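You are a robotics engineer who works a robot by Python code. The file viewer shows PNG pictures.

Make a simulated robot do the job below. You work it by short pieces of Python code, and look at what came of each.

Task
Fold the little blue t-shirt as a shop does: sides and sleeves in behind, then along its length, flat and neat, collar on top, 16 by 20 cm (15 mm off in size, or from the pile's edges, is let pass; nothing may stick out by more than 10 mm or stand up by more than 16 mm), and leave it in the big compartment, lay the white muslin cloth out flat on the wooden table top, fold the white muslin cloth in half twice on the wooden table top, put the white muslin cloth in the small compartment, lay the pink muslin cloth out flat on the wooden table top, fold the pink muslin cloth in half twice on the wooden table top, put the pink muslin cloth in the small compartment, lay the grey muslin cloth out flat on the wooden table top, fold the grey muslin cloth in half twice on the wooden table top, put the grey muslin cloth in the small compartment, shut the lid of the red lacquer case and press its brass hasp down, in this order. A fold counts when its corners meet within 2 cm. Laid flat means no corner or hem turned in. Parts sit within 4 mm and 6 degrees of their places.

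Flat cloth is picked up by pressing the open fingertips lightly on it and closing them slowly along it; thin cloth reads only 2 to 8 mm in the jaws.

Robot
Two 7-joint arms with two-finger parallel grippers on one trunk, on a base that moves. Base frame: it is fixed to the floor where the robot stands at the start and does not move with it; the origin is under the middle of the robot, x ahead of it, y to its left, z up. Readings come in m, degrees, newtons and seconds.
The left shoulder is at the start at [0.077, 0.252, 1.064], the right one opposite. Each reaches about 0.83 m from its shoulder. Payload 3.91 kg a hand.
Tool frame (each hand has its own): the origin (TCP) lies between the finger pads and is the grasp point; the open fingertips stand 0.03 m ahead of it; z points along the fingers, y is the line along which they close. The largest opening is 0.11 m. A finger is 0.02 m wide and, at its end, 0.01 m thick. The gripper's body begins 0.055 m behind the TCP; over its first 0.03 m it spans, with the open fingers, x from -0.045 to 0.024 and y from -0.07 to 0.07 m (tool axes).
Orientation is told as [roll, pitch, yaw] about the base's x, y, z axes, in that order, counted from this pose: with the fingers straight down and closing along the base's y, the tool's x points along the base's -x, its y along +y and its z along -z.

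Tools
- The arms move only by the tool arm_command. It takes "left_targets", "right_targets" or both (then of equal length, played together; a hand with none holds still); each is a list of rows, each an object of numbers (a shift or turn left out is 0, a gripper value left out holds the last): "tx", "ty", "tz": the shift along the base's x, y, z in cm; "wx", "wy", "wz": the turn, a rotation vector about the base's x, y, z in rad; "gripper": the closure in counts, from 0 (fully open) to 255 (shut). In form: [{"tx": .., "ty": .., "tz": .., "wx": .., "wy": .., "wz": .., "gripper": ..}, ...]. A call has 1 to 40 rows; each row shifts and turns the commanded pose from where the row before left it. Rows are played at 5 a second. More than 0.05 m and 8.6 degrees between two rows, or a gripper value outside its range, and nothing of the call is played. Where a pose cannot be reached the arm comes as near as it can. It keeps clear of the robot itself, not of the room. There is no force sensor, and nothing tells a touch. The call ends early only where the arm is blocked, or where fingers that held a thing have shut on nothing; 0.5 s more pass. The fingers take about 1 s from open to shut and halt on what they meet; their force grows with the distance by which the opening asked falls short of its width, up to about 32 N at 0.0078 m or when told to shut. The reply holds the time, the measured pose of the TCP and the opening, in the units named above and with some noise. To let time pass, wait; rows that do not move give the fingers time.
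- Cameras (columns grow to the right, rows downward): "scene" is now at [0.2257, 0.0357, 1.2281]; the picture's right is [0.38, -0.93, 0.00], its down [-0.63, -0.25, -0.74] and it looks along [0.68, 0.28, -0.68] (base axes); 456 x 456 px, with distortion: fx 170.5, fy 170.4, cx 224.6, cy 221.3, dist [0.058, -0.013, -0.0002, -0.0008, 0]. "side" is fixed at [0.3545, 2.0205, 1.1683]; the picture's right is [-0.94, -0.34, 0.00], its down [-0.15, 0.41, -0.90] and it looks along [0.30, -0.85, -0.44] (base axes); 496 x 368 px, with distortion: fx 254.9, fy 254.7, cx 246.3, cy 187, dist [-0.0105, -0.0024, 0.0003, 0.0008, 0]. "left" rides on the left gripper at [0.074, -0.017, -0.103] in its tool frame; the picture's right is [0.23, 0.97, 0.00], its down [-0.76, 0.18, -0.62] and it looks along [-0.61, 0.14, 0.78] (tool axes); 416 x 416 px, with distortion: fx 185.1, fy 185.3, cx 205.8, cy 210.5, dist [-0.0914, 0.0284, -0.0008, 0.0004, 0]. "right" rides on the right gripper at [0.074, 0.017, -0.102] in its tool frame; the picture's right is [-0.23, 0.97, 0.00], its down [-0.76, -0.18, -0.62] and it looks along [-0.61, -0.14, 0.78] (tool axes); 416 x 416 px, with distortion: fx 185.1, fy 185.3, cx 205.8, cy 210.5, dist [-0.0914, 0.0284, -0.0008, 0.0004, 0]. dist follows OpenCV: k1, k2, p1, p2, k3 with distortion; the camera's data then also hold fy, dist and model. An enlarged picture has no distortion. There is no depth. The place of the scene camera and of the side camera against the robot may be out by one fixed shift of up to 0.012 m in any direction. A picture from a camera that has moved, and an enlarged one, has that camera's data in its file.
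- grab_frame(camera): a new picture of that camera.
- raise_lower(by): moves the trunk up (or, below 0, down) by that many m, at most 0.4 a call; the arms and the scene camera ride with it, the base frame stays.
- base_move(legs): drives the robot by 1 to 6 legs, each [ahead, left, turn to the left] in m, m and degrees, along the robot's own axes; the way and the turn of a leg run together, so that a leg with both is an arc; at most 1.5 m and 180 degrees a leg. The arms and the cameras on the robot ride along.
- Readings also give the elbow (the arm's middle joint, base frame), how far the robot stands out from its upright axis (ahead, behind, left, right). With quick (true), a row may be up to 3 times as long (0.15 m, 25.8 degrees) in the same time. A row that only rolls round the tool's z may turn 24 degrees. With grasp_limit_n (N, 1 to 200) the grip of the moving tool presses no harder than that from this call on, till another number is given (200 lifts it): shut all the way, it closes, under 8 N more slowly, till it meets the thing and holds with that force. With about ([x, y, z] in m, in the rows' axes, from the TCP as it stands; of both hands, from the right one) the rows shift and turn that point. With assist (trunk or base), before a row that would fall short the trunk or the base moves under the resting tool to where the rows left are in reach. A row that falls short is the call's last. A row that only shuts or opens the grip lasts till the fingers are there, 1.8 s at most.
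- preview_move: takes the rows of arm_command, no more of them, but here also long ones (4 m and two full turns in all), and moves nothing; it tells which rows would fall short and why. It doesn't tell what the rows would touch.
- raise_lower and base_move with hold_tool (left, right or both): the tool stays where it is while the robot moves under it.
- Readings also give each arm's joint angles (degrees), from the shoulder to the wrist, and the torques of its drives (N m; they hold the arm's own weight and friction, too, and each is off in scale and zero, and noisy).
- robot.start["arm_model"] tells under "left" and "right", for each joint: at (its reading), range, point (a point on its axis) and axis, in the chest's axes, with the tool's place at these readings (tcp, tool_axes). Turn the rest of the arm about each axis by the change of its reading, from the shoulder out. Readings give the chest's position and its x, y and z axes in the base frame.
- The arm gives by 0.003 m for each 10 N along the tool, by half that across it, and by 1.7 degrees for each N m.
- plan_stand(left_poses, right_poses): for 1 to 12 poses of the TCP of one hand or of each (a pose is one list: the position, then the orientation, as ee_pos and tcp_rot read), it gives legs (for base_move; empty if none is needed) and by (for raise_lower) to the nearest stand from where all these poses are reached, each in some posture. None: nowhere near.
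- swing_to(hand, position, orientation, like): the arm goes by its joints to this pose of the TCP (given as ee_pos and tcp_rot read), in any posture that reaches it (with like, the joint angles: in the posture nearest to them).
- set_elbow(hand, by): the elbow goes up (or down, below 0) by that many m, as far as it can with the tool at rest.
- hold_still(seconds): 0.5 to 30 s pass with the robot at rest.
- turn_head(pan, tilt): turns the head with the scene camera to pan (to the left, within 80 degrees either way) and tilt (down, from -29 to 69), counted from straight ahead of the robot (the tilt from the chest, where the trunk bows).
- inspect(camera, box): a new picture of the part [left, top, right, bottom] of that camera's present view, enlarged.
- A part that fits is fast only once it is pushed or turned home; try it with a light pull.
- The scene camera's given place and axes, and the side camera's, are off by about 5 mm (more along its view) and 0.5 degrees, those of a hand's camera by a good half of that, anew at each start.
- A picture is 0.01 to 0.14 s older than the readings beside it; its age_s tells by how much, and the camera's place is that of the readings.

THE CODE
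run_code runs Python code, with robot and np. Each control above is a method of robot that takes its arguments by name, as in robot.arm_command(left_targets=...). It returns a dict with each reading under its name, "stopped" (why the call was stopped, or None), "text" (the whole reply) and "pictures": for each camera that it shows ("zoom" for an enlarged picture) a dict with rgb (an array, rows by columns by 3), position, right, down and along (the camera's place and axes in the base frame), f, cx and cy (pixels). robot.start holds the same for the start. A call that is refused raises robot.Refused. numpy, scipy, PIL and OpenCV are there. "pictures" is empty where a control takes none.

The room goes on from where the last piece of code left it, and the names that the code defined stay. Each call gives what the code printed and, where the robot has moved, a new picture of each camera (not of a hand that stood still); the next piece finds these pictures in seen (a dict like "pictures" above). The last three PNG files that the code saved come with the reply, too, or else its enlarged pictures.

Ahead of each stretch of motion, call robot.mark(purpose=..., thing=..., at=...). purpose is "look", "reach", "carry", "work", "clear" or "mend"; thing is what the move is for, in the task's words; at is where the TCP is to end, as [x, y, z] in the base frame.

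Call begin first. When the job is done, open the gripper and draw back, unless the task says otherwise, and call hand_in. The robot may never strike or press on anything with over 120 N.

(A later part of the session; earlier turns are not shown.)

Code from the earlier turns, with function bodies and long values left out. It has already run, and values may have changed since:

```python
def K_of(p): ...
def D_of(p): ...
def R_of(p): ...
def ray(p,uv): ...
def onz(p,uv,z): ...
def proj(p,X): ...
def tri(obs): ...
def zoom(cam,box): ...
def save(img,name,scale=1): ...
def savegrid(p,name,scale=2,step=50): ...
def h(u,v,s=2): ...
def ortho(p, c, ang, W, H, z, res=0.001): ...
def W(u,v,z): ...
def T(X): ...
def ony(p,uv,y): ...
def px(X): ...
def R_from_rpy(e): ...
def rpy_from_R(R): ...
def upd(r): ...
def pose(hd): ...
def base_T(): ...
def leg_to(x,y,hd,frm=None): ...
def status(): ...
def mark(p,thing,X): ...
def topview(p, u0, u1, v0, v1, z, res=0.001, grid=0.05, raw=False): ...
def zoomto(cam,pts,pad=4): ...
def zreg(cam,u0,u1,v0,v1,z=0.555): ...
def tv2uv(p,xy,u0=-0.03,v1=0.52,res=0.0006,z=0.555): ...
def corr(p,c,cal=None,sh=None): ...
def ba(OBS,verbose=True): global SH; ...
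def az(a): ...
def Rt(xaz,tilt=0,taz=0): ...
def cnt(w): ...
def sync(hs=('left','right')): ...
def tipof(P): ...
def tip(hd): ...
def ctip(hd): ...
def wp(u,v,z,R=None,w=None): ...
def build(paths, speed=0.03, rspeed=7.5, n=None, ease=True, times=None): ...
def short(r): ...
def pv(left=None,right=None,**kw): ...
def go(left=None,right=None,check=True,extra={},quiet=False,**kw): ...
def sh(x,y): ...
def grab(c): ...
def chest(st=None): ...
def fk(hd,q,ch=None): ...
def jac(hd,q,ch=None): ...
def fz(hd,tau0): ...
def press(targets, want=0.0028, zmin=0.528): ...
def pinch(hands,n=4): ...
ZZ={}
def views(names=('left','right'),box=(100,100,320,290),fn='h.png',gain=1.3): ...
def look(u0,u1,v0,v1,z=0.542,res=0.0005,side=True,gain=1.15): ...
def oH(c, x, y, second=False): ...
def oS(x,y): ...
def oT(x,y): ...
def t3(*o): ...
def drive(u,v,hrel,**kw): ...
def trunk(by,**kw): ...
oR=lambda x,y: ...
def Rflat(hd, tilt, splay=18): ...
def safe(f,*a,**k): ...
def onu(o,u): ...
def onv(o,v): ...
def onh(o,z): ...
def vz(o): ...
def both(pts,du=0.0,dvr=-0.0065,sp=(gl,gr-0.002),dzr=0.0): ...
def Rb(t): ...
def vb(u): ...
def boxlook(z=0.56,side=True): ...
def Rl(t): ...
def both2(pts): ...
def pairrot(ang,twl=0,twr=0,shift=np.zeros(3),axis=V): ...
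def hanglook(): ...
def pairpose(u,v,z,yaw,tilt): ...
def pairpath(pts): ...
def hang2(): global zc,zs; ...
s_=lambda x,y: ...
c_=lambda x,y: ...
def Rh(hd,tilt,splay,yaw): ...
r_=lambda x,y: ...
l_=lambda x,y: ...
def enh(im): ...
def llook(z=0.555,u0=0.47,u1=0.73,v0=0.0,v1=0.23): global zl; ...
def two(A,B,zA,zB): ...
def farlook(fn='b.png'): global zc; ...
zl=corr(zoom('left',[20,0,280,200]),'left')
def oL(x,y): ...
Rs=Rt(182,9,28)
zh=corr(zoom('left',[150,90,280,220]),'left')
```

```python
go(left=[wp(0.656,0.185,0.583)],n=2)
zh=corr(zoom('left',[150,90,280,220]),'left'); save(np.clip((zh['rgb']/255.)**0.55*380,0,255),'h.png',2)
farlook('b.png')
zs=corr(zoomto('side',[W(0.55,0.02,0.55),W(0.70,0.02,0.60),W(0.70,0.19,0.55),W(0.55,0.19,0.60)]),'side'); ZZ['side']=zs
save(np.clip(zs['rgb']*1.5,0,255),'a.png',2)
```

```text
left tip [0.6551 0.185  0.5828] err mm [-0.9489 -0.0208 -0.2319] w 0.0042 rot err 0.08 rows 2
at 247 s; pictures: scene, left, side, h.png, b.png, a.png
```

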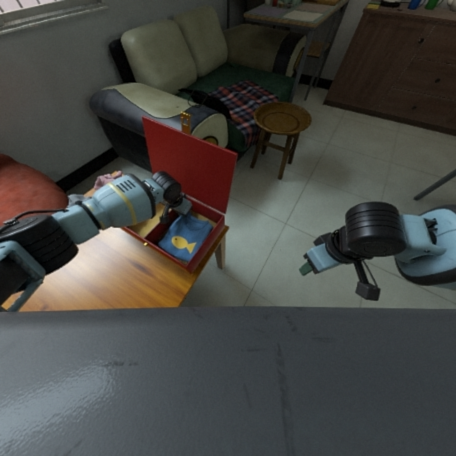

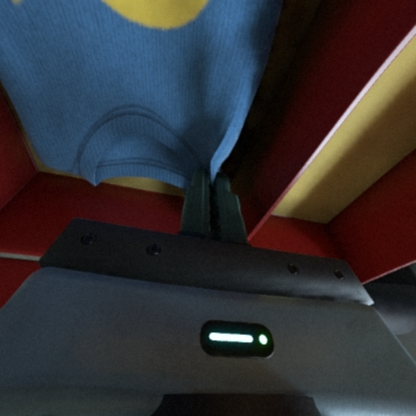

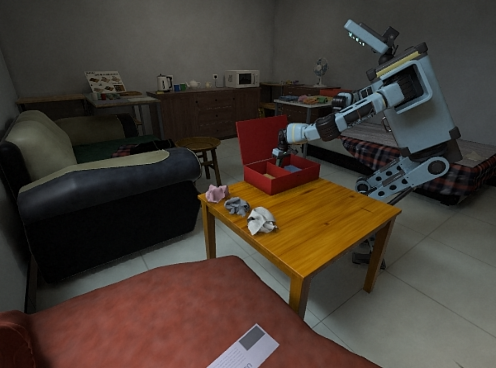

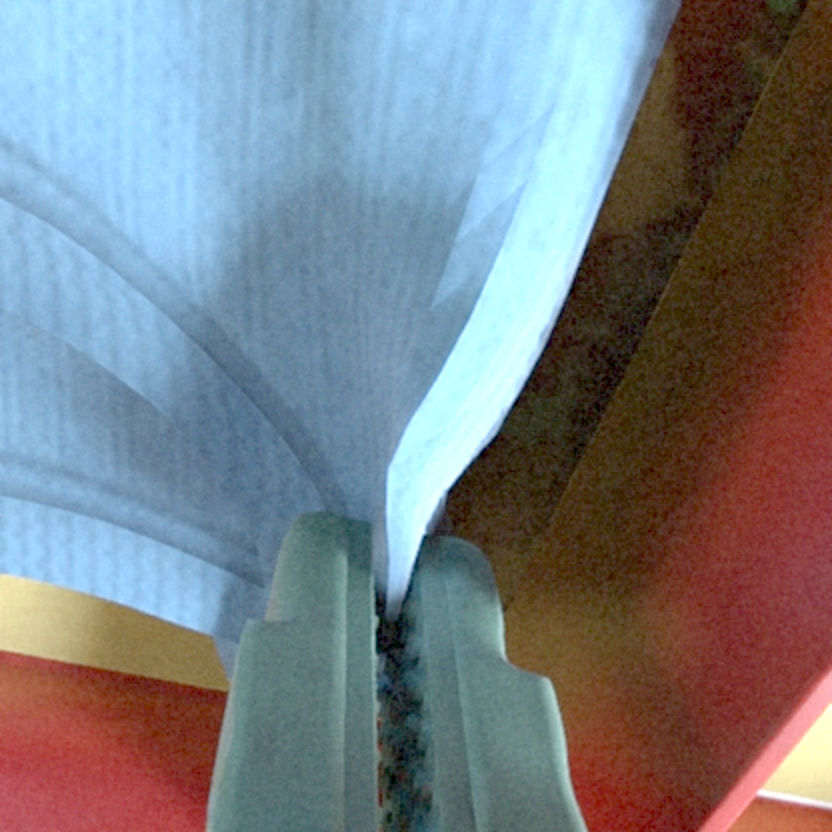

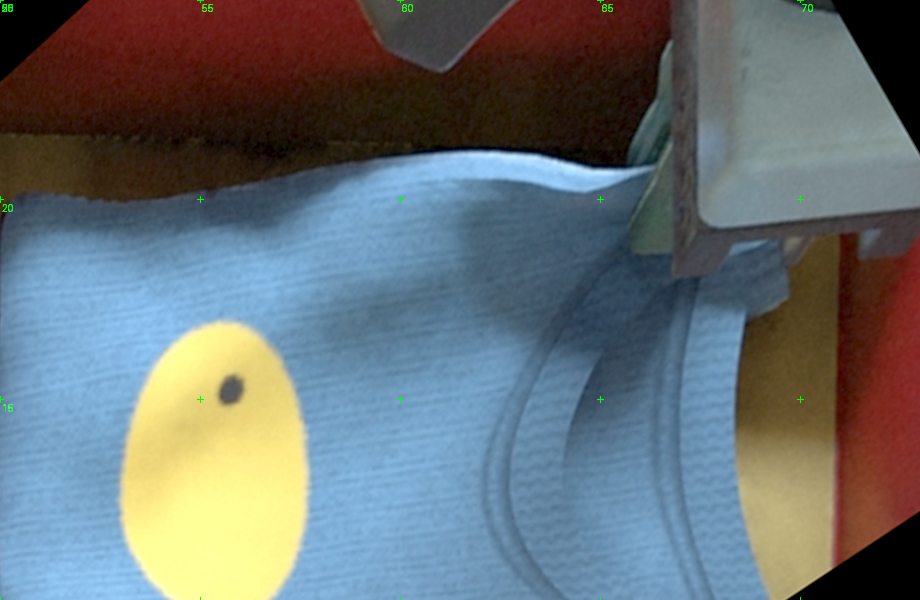

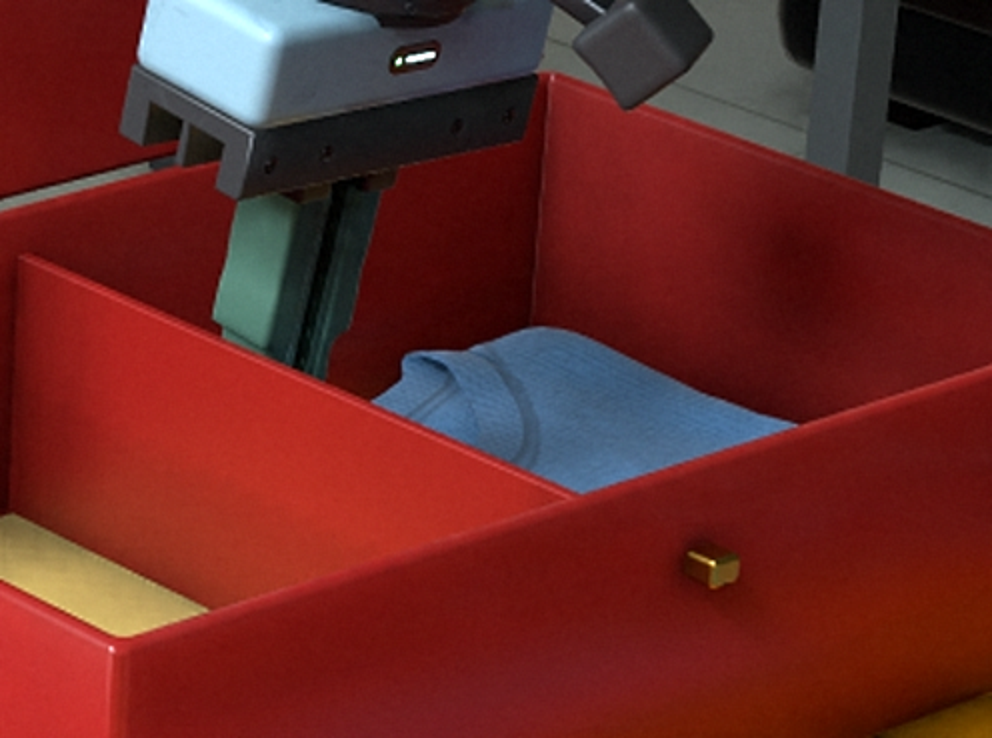

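```python
Rs=Rt(182,15,58)
mark('mend','little blue t-shirt',W(0.654,0.19,0.59))
go(left=[wp(0.657,0.195,0.577,Rs),wp(0.658,0.197,0.559)],speed=0.01)
go(left=[wp(0.658,0.199,0.5605,None,0.013)],n=2,ease=False)
mark('clear','little blue t-shirt',W(0.60,0.19,0.70))
d=-Rs[:,2]; dT=T(W(0,0,0)+d)-T(W(0,0,0)); print(dT)
p=np.array([0.658,0.199,0.5605])
go(left=[wp(*(p+dT*0.03)),wp(*(p+dT*0.085)),wp(0.61,0.185,0.67,Rt(130,5,190),0.05)],speed=0.025,times=[2,2,6])
zl=corr(zoom('left',[40,20,340,260]),'left')
save(np.clip((topview(zl,0.47,0.73,0.0,0.23,0.555,0.0003)/255.)**0.6*380,0,255),'a.png')
ZB=corr(zoomto('scene',[W(0.47,0.0,0.55),W(0.72,0.22,0.56),W(0.47,0.22,0.56),W(0.72,0.0,0.56)]),'scene'); ZZ['scene']=ZB; ZZ['tv']=(0.47,0.23,0.0003,0.555)
save(np.clip((topview(ZB,0.47,0.73,0.0,0.23,0.555,0.0003)/255.)**0.7*330,0,255),'b.png')
print(T(zl['position']))
```

```text
left tip [0.6572 0.1966 0.5583] err mm [-0.8302 -0.4067 -0.6668] w 0.0042 rot err 0.27 rows 5
left tip [0.6572 0.1986 0.5598] err mm [-0.8205 -0.4329 -0.6782] w 0.013 rot err 0.23 rows 2
[-0.1372 -0.2195  0.9659]
left tip [0.6096 0.1856 0.6692] err mm [-0.3638  0.6198 -0.7767] w 0.0512 rot err 0.2 rows 13
[0.5586 0.2305 0.8049]
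at 253 s; pictures: scene, left, side, a.png, b.png
```

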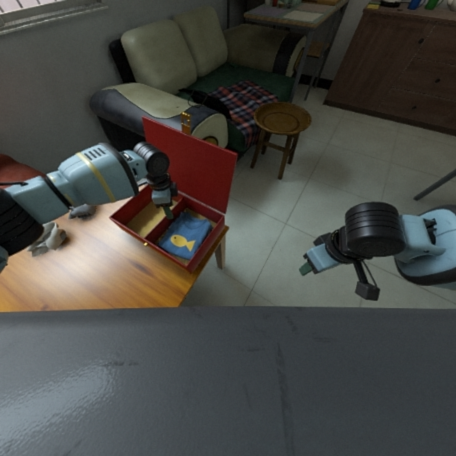

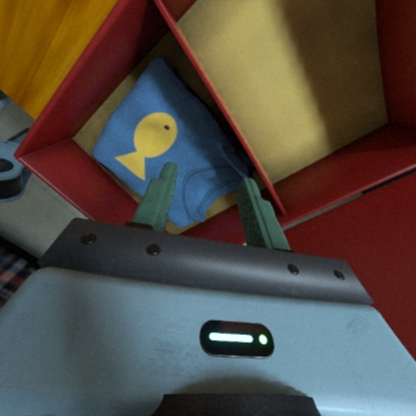

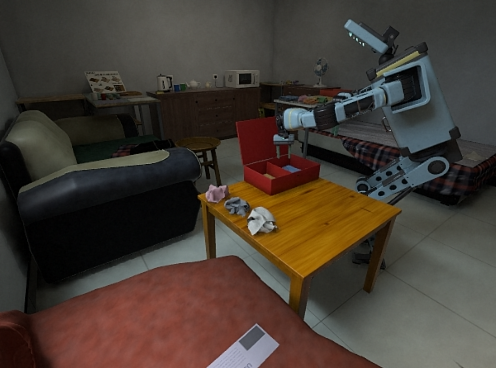

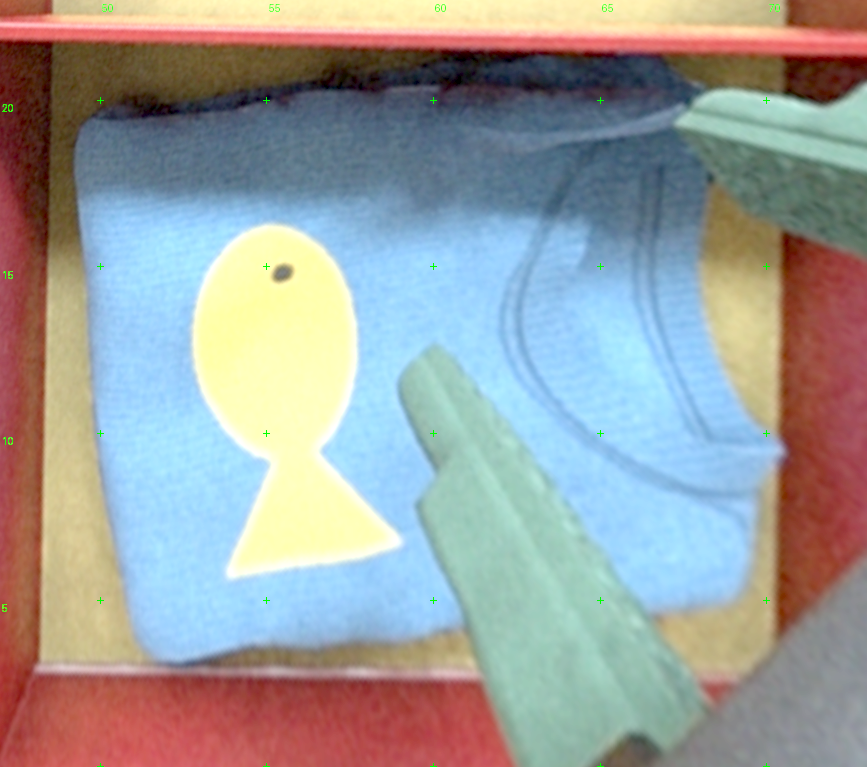

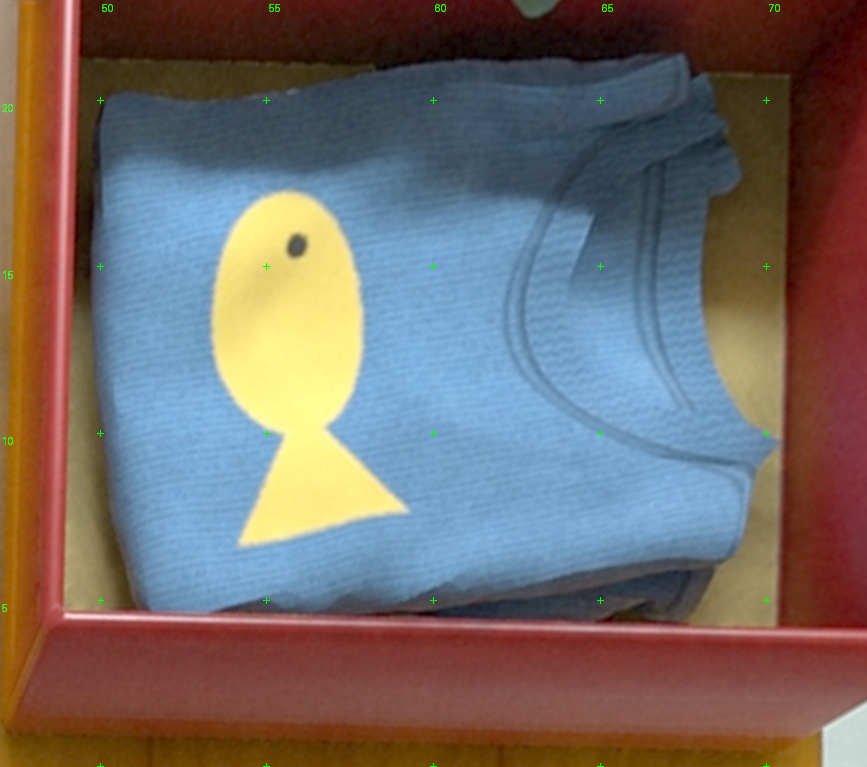

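```python
zh=corr(zoom('left',[195,115,275,195]),'left'); save(np.clip((zh['rgb']/255.)**0.55*400,0,255),'h.png',2)
zc=corr(zoomto('scene',[W(0.60,0.15,0.55),W(0.71,0.22,0.55),W(0.60,0.22,0.58),W(0.71,0.15,0.55)]),'scene'); save(np.clip((zc['rgb']/255.)**0.6*400,0,255),'b.png',2)
zs=corr(zoomto('side',[W(0.55,0.02,0.55),W(0.70,0.02,0.60),W(0.70,0.19,0.55),W(0.55,0.19,0.60)]),'side'); ZZ['side']=zs
save(np.clip(zs['rgb']*1.5,0,255),'a.png',2)
def oL(x,y): return (zl,proj(zl,W(0.47+x*0.0003,0.23-y*0.0003,0.555)))
for nm,a,b in [('eye',(283,272),(297,245)),('tailL',(228,578),(238,545)),('tailR',(402,543),(410,511)),('neckN',(787,451),(780,442)),('collar',(500,310),(504,310)),('backneck',(698,270),(700,280)),('shN',(738,598),(735,555)),('foldF',(90,120),(112,95)),('seamN',(748,520),(748,485))]:
    print(nm,t3(oL(*a),oT(*b)))
```

```text
eye (array([0.5558, 0.1514, 0.565 ]), array([0.7, 0.7]))
tailL (array([0.5392, 0.063 , 0.5642]), array([0.1, 0.1]))
tailR (array([0.5898, 0.073 , 0.5642]), array([0.3, 0.3]))
neckN (array([0.7035, 0.0964, 0.5579]), array([0.8, 0.8]))
collar (array([0.6205, 0.1369, 0.5551]), array([0.6, 0.6]))
backneck (array([0.6814, 0.1478, 0.5514]), array([0.2, 0.2]))
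shN (array([0.6851, 0.0591, 0.5667]), array([0.1, 0.1]))
foldF (array([0.5007, 0.1952, 0.5665]), array([1., 1.]))
seamN (array([0.6893, 0.0802, 0.5651]), array([0.3, 0.3]))
at 253 s; pictures: h.png, b.png, a.png
```

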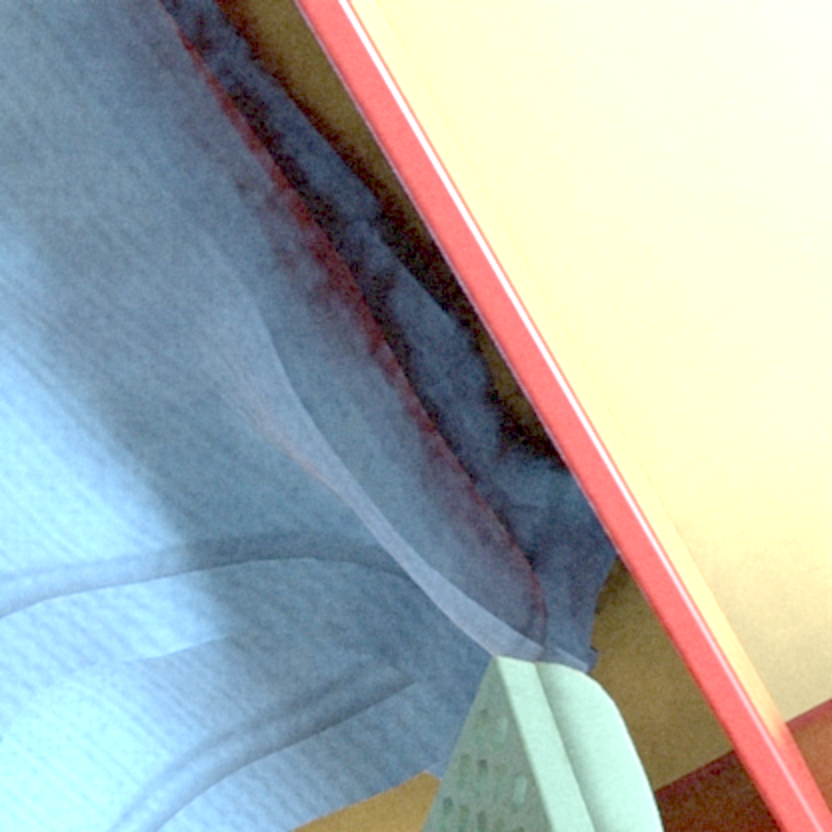

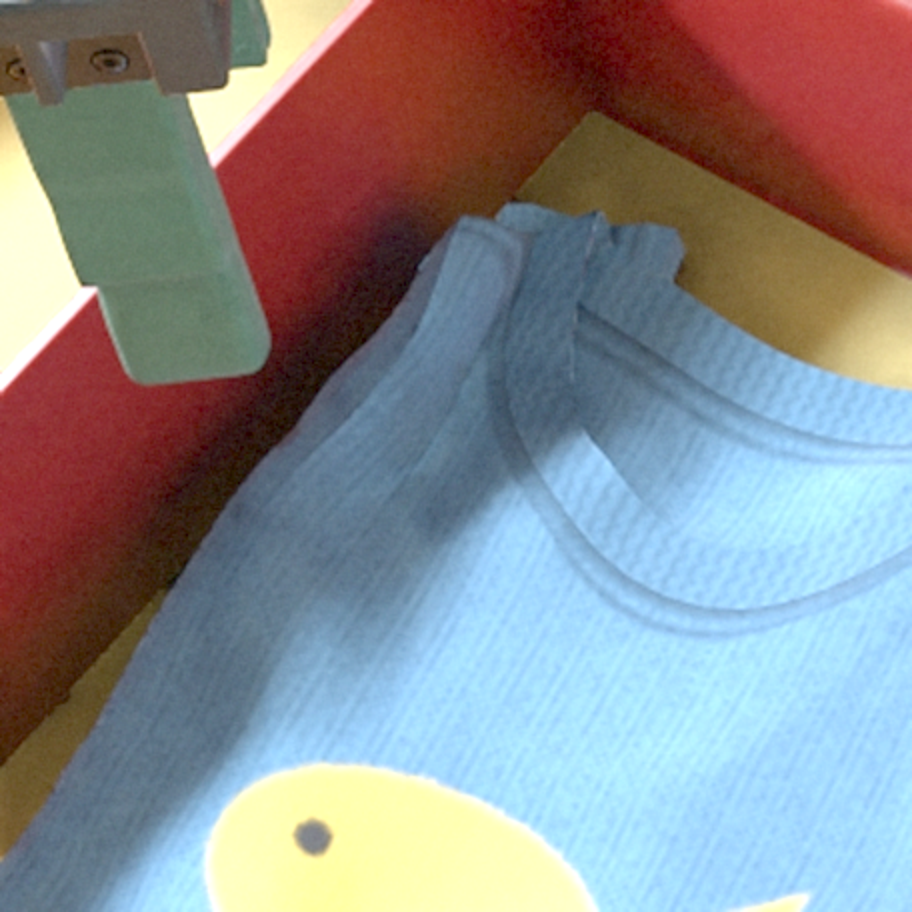

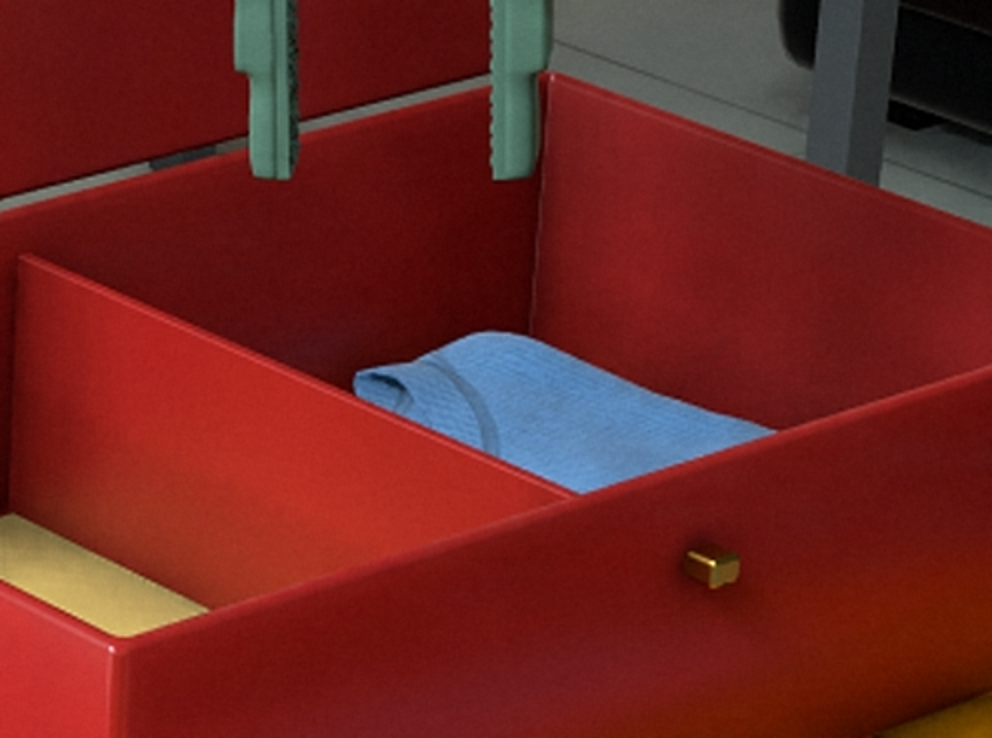

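```python
print('far shoulder ridge',t3((zh,h(540,645,2)),(zc,h(463,217,2))), t3((zh,h(592,660,2)),(zc,h(510,205,2))))
print('ridge start',t3((zh,h(262,310,2)),(zc,h(350,420,2))))
zn=corr(zoomto('scene',[W(0.58,0.03,0.55),W(0.71,0.10,0.55),W(0.58,0.10,0.57),W(0.71,0.03,0.55)]),'scene')
ZZ['scene']=zn; ZZ['tv']=(0.57,0.11,0.00015,0.545)
save(np.clip((topview(zn,0.57,0.72,0.02,0.11,0.545,0.00015,grid=0.01)/255.)**0.55*400,0,255),'b.png')
```

```text
far shoulder ridge (array([0.6661, 0.2014, 0.5738]), array([0.1, 0.1])) (array([0.679 , 0.2044, 0.5593]), array([0.1, 0.1]))
ridge start (array([0.6158, 0.1938, 0.5712]), array([6.4, 6.4]))
at 253 s; pictures: b.png
```

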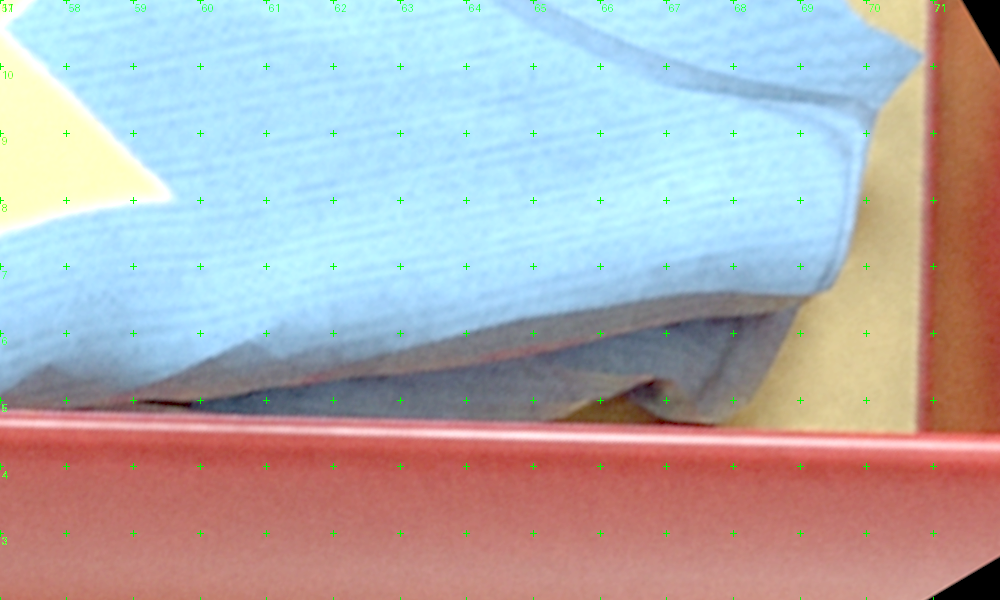

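```python
Rs=Rt(188,10,55)
mark('mend','little blue t-shirt',W(0.652,0.198,0.583))
go(left=[wp(0.645,0.180,0.635,Rs,0.0),wp(0.656,0.187,0.585),wp(0.656,0.189,0.574),wp(0.655,0.1975,0.561),wp(0.6545,0.2025,0.5525)],times=[7,2,1,1.5,1.5])
views(('left',),box=(130,100,290,260),gain=2.2)
farlook('b.png')
```

```text
left tip [0.6547 0.2004 0.5543] err mm [ 0.2092 -2.111   1.8338] w 0.0 rot err 0.38 rows 15
at 256 s; pictures: scene, left, side, h.png, b.png
```

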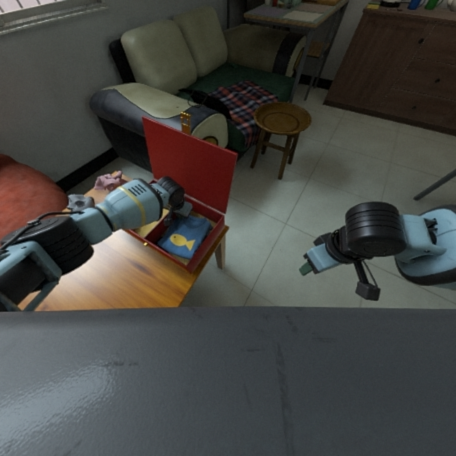

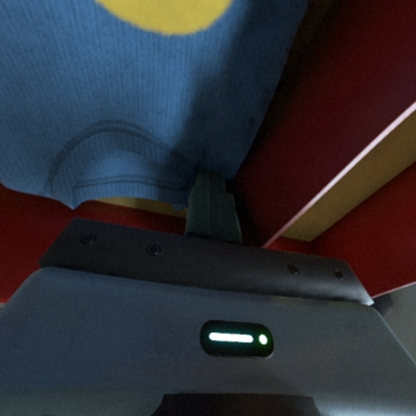

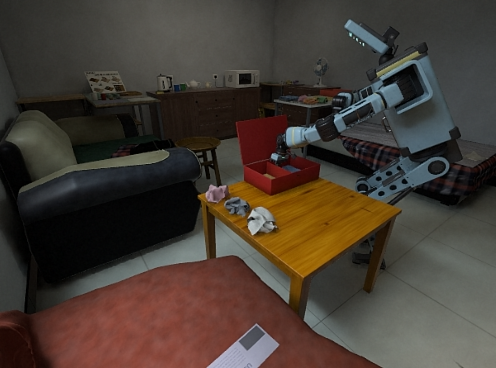

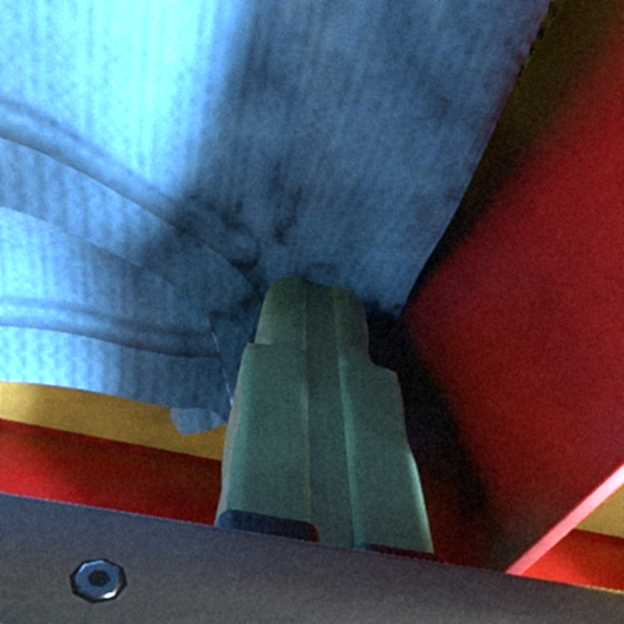

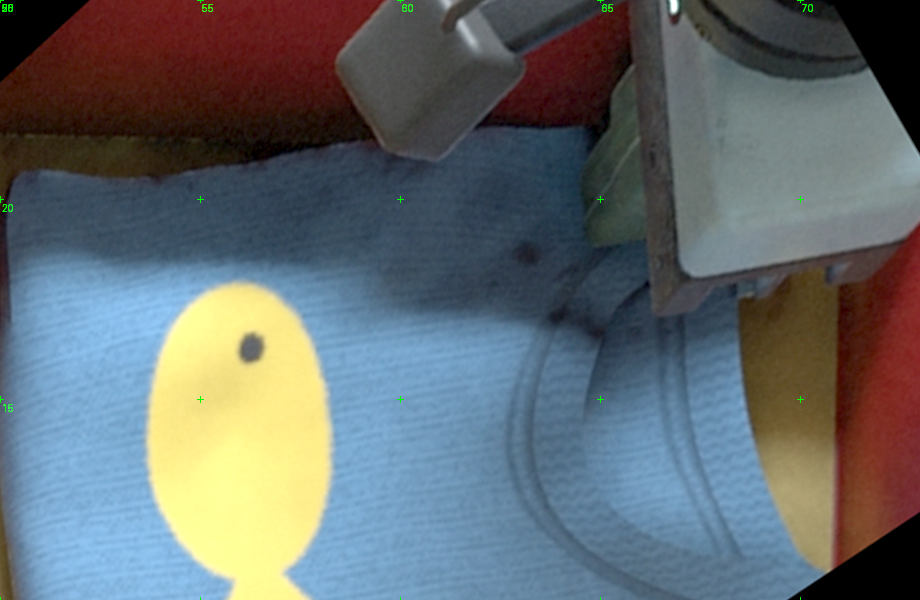

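```python
mark('mend','little blue t-shirt',W(0.655,0.04,0.68))
go(left=[wp(0.654,0.200,0.570),wp(0.650,0.17,0.62,Rt(188,8,20)),wp(0.655,0.045,0.65,Rt(188,14,-45))],times=[2,2,5])
zl=corr(zoom('left',[120,0,400,230]),'left')
save(np.clip((topview(zl,0.52,0.73,0.0,0.23,0.555,0.0003)/255.)**0.6*380,0,255),'a.png')
ZB=corr(zoomto('scene',[W(0.47,0.0,0.55),W(0.72,0.22,0.56),W(0.47,0.22,0.56),W(0.72,0.0,0.56)]),'scene'); ZZ['scene']=ZB; ZZ['tv']=(0.47,0.23,0.0003,0.555)
save(np.clip((topview(ZB,0.47,0.73,0.0,0.23,0.555,0.0003)/255.)**0.7*330,0,255),'b.png')
print(T(zl['position']))
```

```text
left tip [0.6543 0.0444 0.6496] err mm [-0.7186 -0.644  -0.4204] w 0.0 rot err 0.2 rows 11
[0.5634 0.0359 0.7703]
at 259 s; pictures: scene, left, side, a.png, b.png
```

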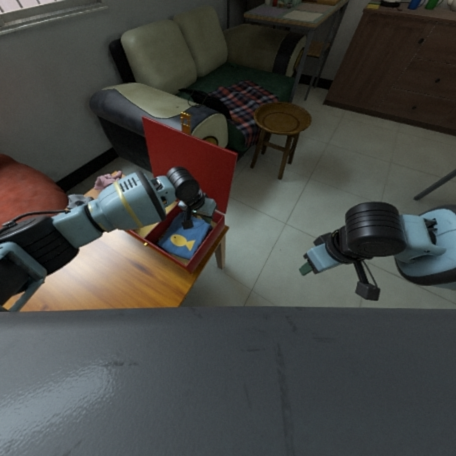

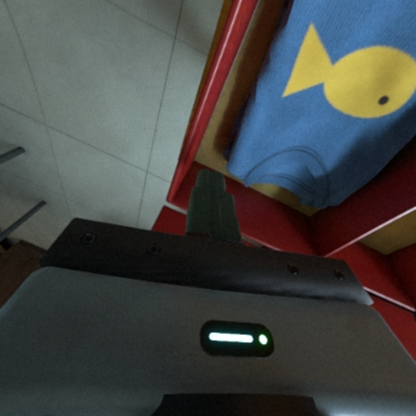

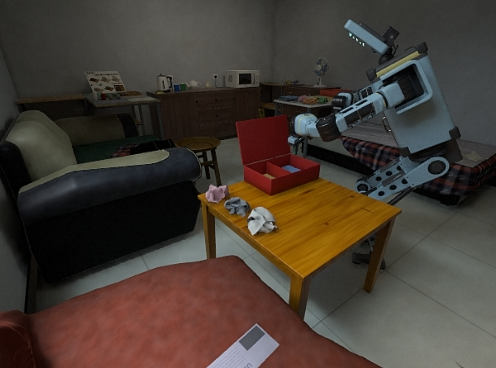

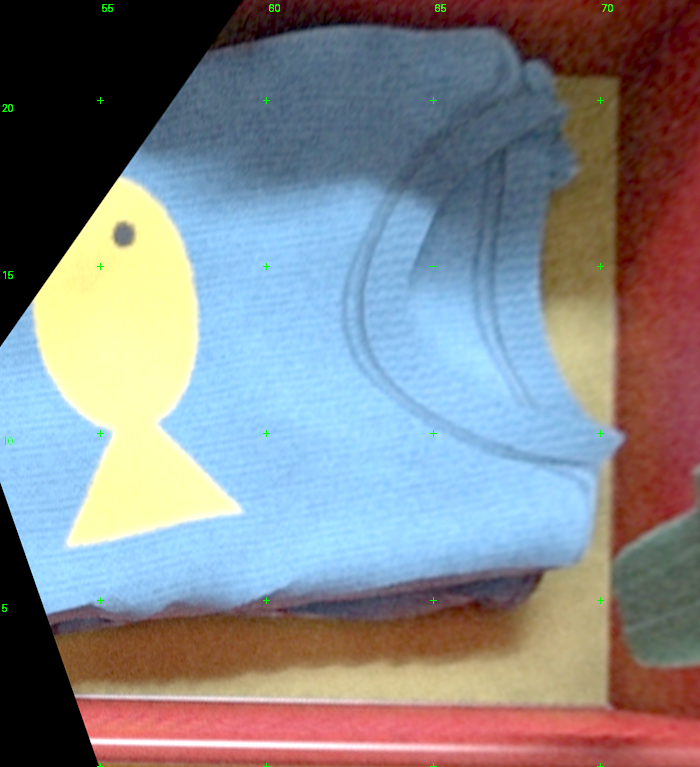

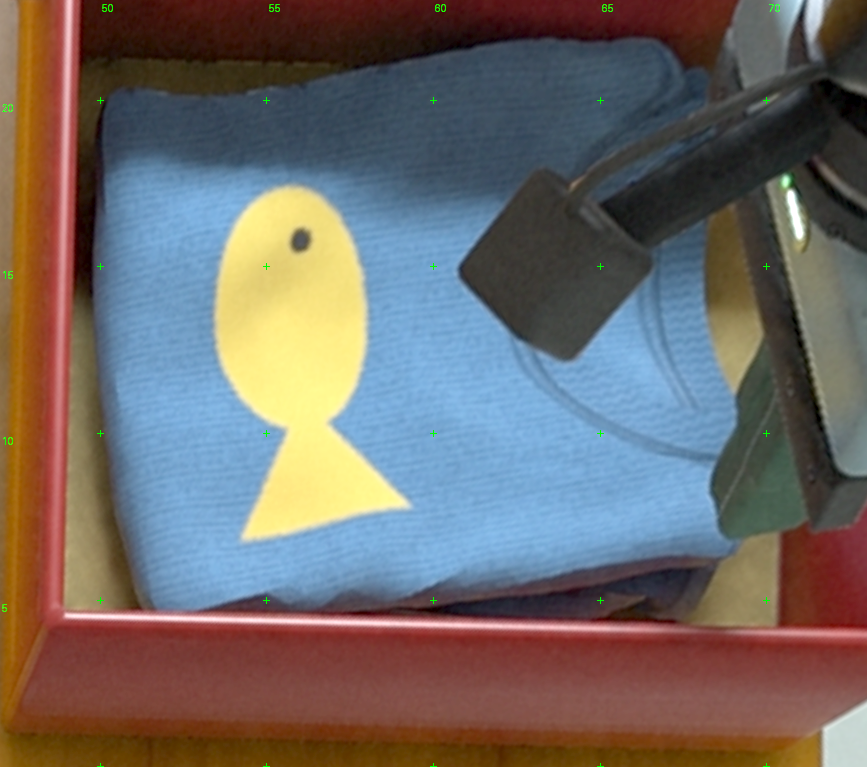

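```python
Rs=Rt(180,16.6,-57); dT=T(W(0,0,0)-Rs[:,2])-T(W(0,0,0)); print(dT)
p=np.array([0.676,0.035,0.550])
mark('mend','little blue t-shirt',W(0.672,0.056,0.579))
go(left=[wp(*(p+dT*0.07+[0,-0.004,0]),Rs),wp(*(p+dT*0.025+[0,-0.002,0])),wp(*p)],times=[2,2,2])
views(('left',),box=(130,100,290,260),gain=2.2,fn='a.png')
go(left=[wp(*(p+[0,0.015,0]))],n=3)
views(('left',),box=(130,100,290,260),gain=2.2,fn='b.png')
mark('clear','little blue t-shirt',W(0.655,0.05,0.68))
go(left=[wp(*(p+[0,0.006,0.004])),wp(*(p+dT*0.03+[0,0.002,0])),wp(*(p+dT*0.10+[-0.005,-0.005,0]))],times=[1.5,1.5,3])
zl=corr(zoom('left',[120,0,400,230]),'left')
save(np.clip((topview(zl,0.52,0.73,0.0,0.23,0.555,0.0003)/255.)**0.6*380,0,255),'h.png'); print(T(zl['position']))
```

```text
[-0.1556  0.2396  0.9583]
left tip [0.6755 0.0346 0.549 ] err mm [-0.4839 -0.4204 -1.0283] w 0.0 rot err 0.34 rows 8
left tip [0.6759 0.0501 0.5492] err mm [-0.1319  0.1352 -0.8283] w 0.0 rot err 0.34 rows 3
left tip [0.6543 0.0538 0.6452] err mm [-1.1462 -0.2063 -0.6605] w 0.0 rot err 0.34 rows 8
[0.5619 0.0648 0.7649]
at 264 s; pictures: scene, left, side, a.png, b.png, h.png
```

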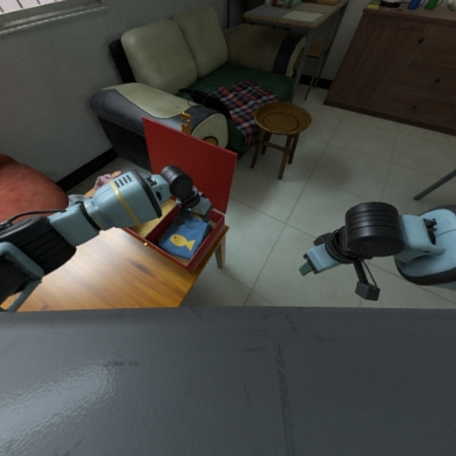

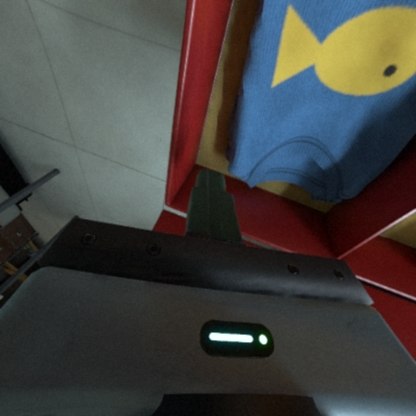

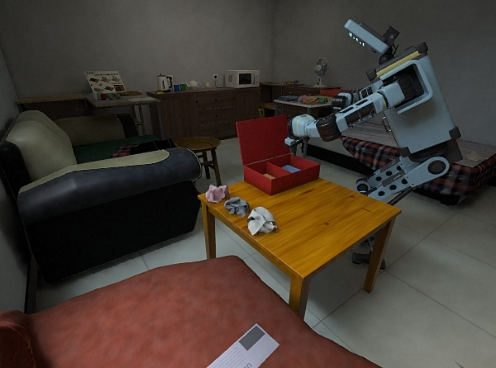

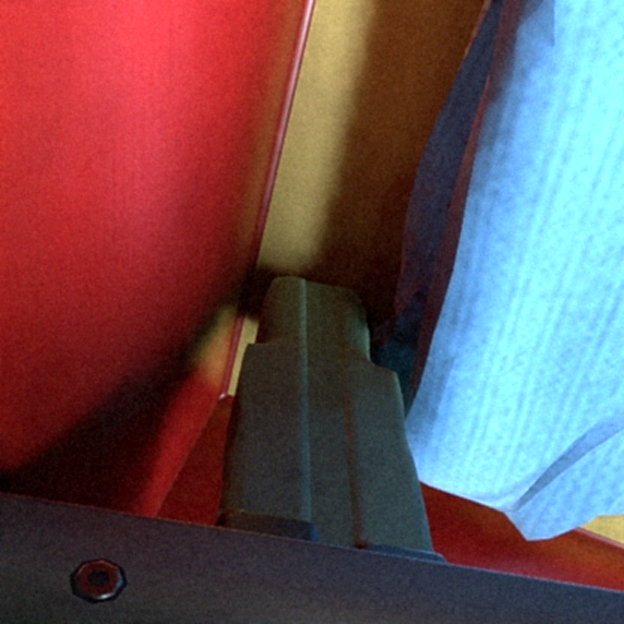

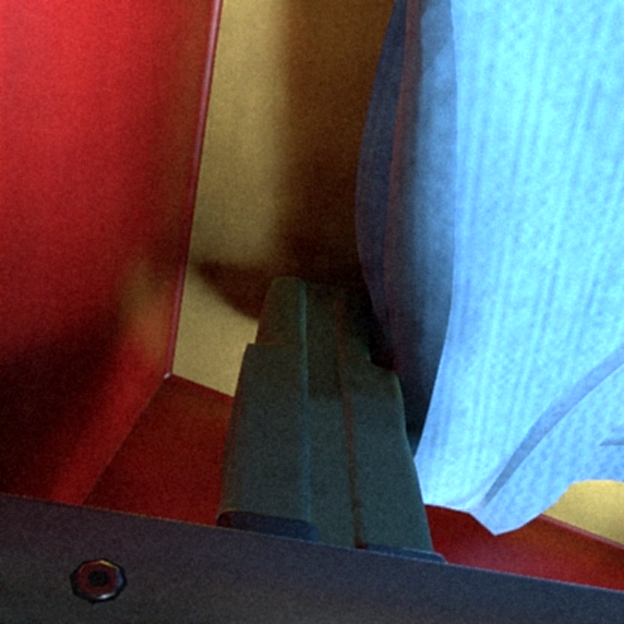

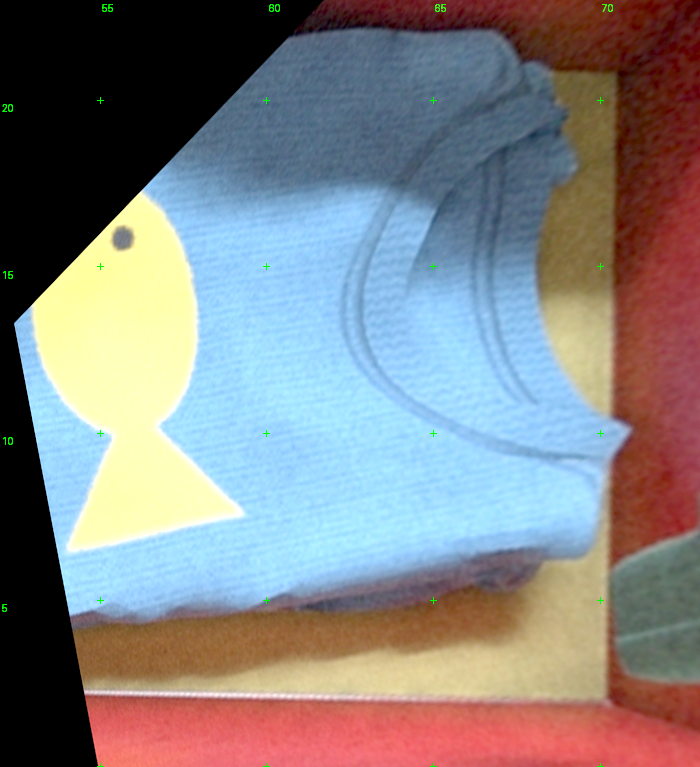

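```python
zs=corr(zoomto('side',[W(0.55,0.02,0.55),W(0.70,0.02,0.60),W(0.70,0.19,0.55),W(0.55,0.19,0.60)]),'side'); ZZ['side']=zs
save(np.clip(zs['rgb']*1.5,0,255),'a.png',2)
zh=corr(zoom('left',[205,80,315,190]),'left')
save(np.clip((topview(zh,0.58,0.72,0.02,0.12,0.555,0.00015,grid=0.01)/255.)**0.5*400,0,255),'h.png')
```

```text
at 264 s; pictures: a.png, h.png
```

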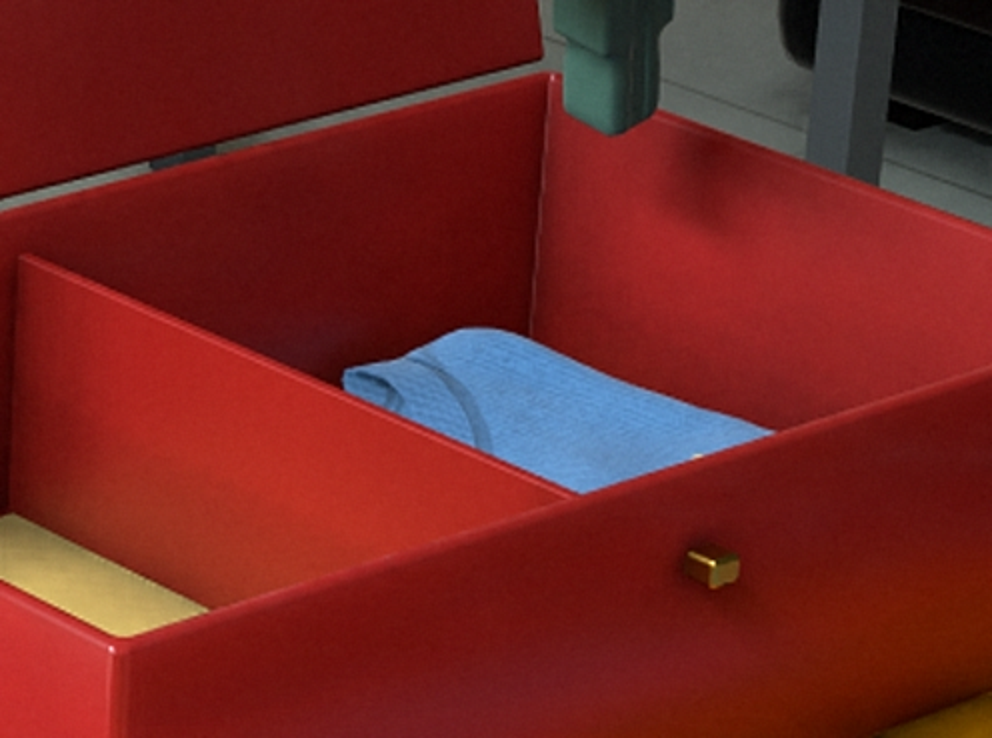

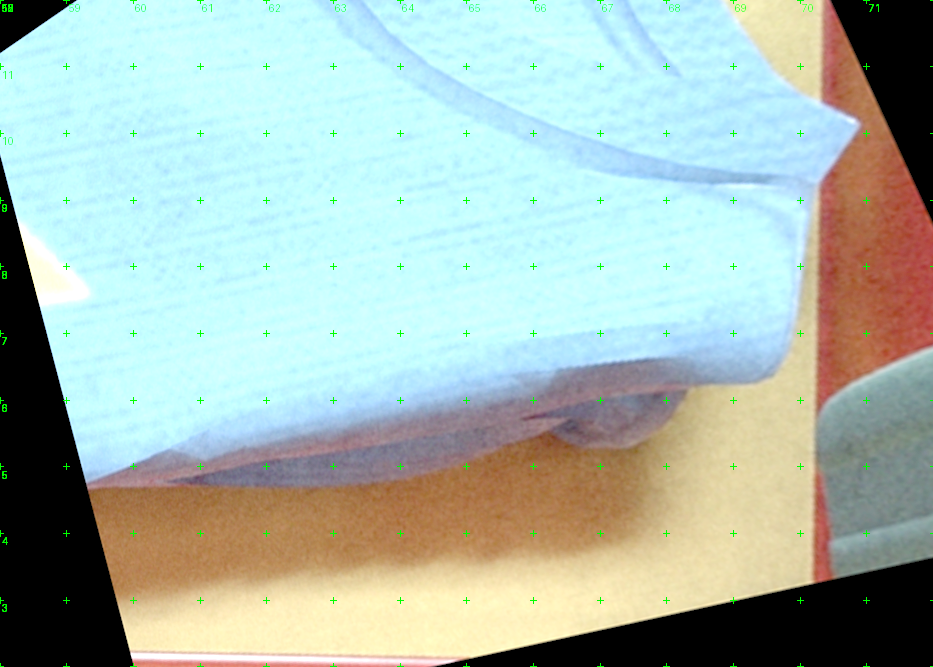

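```python
Rs=Rt(180,10,-20)
mark('mend','little blue t-shirt',W(0.668,0.075,0.589))
go(left=[wp(0.665,0.078,0.60,Rs),wp(0.670,0.082,0.573),wp(0.670,0.0765,0.564),wp(0.670,0.0745,0.559)],times=[2,2,1.5,1])
mark('clear','little blue t-shirt',W(0.60,0.06,0.70))
go(left=[wp(0.669,0.0745,0.58),wp(0.645,0.055,0.66,Rt(180,12,-40))],times=[1.5,3])
zl=corr(zoom('left',[140,0,400,230]),'left')
save(np.clip((topview(zl,0.52,0.73,0.0,0.23,0.555,0.0003)/255.)**0.6*380,0,255),'a.png'); print(T(zl['position']))
zh=corr(zoom('left',[205,80,315,190]),'left')
save(np.clip((topview(zh,0.58,0.72,0.02,0.12,0.555,0.00015,grid=0.01)/255.)**0.5*400,0,255),'h.png')
ZB=corr(zoomto('scene',[W(0.47,0.0,0.55),W(0.72,0.22,0.56),W(0.47,0.22,0.56),W(0.72,0.0,0.56)]),'scene'); ZZ['scene']=ZB; ZZ['tv']=(0.47,0.23,0.0003,0.555)
save(np.clip((topview(ZB,0.47,0.73,0.0,0.23,0.555,0.0003)/255.)**0.7*330,0,255),'b.png')
```

```text
left tip [0.6695 0.0748 0.5585] err mm [-0.4588  0.3223 -0.5302] w 0.0 rot err 0.28 rows 8
left tip [0.6446 0.0544 0.6597] err mm [-0.3785 -0.6101 -0.2539] w 0.0 rot err 0.27 rows 6
[0.5516 0.0507 0.7793]
at 267 s; pictures: scene, left, side, a.png, h.png, b.png
```

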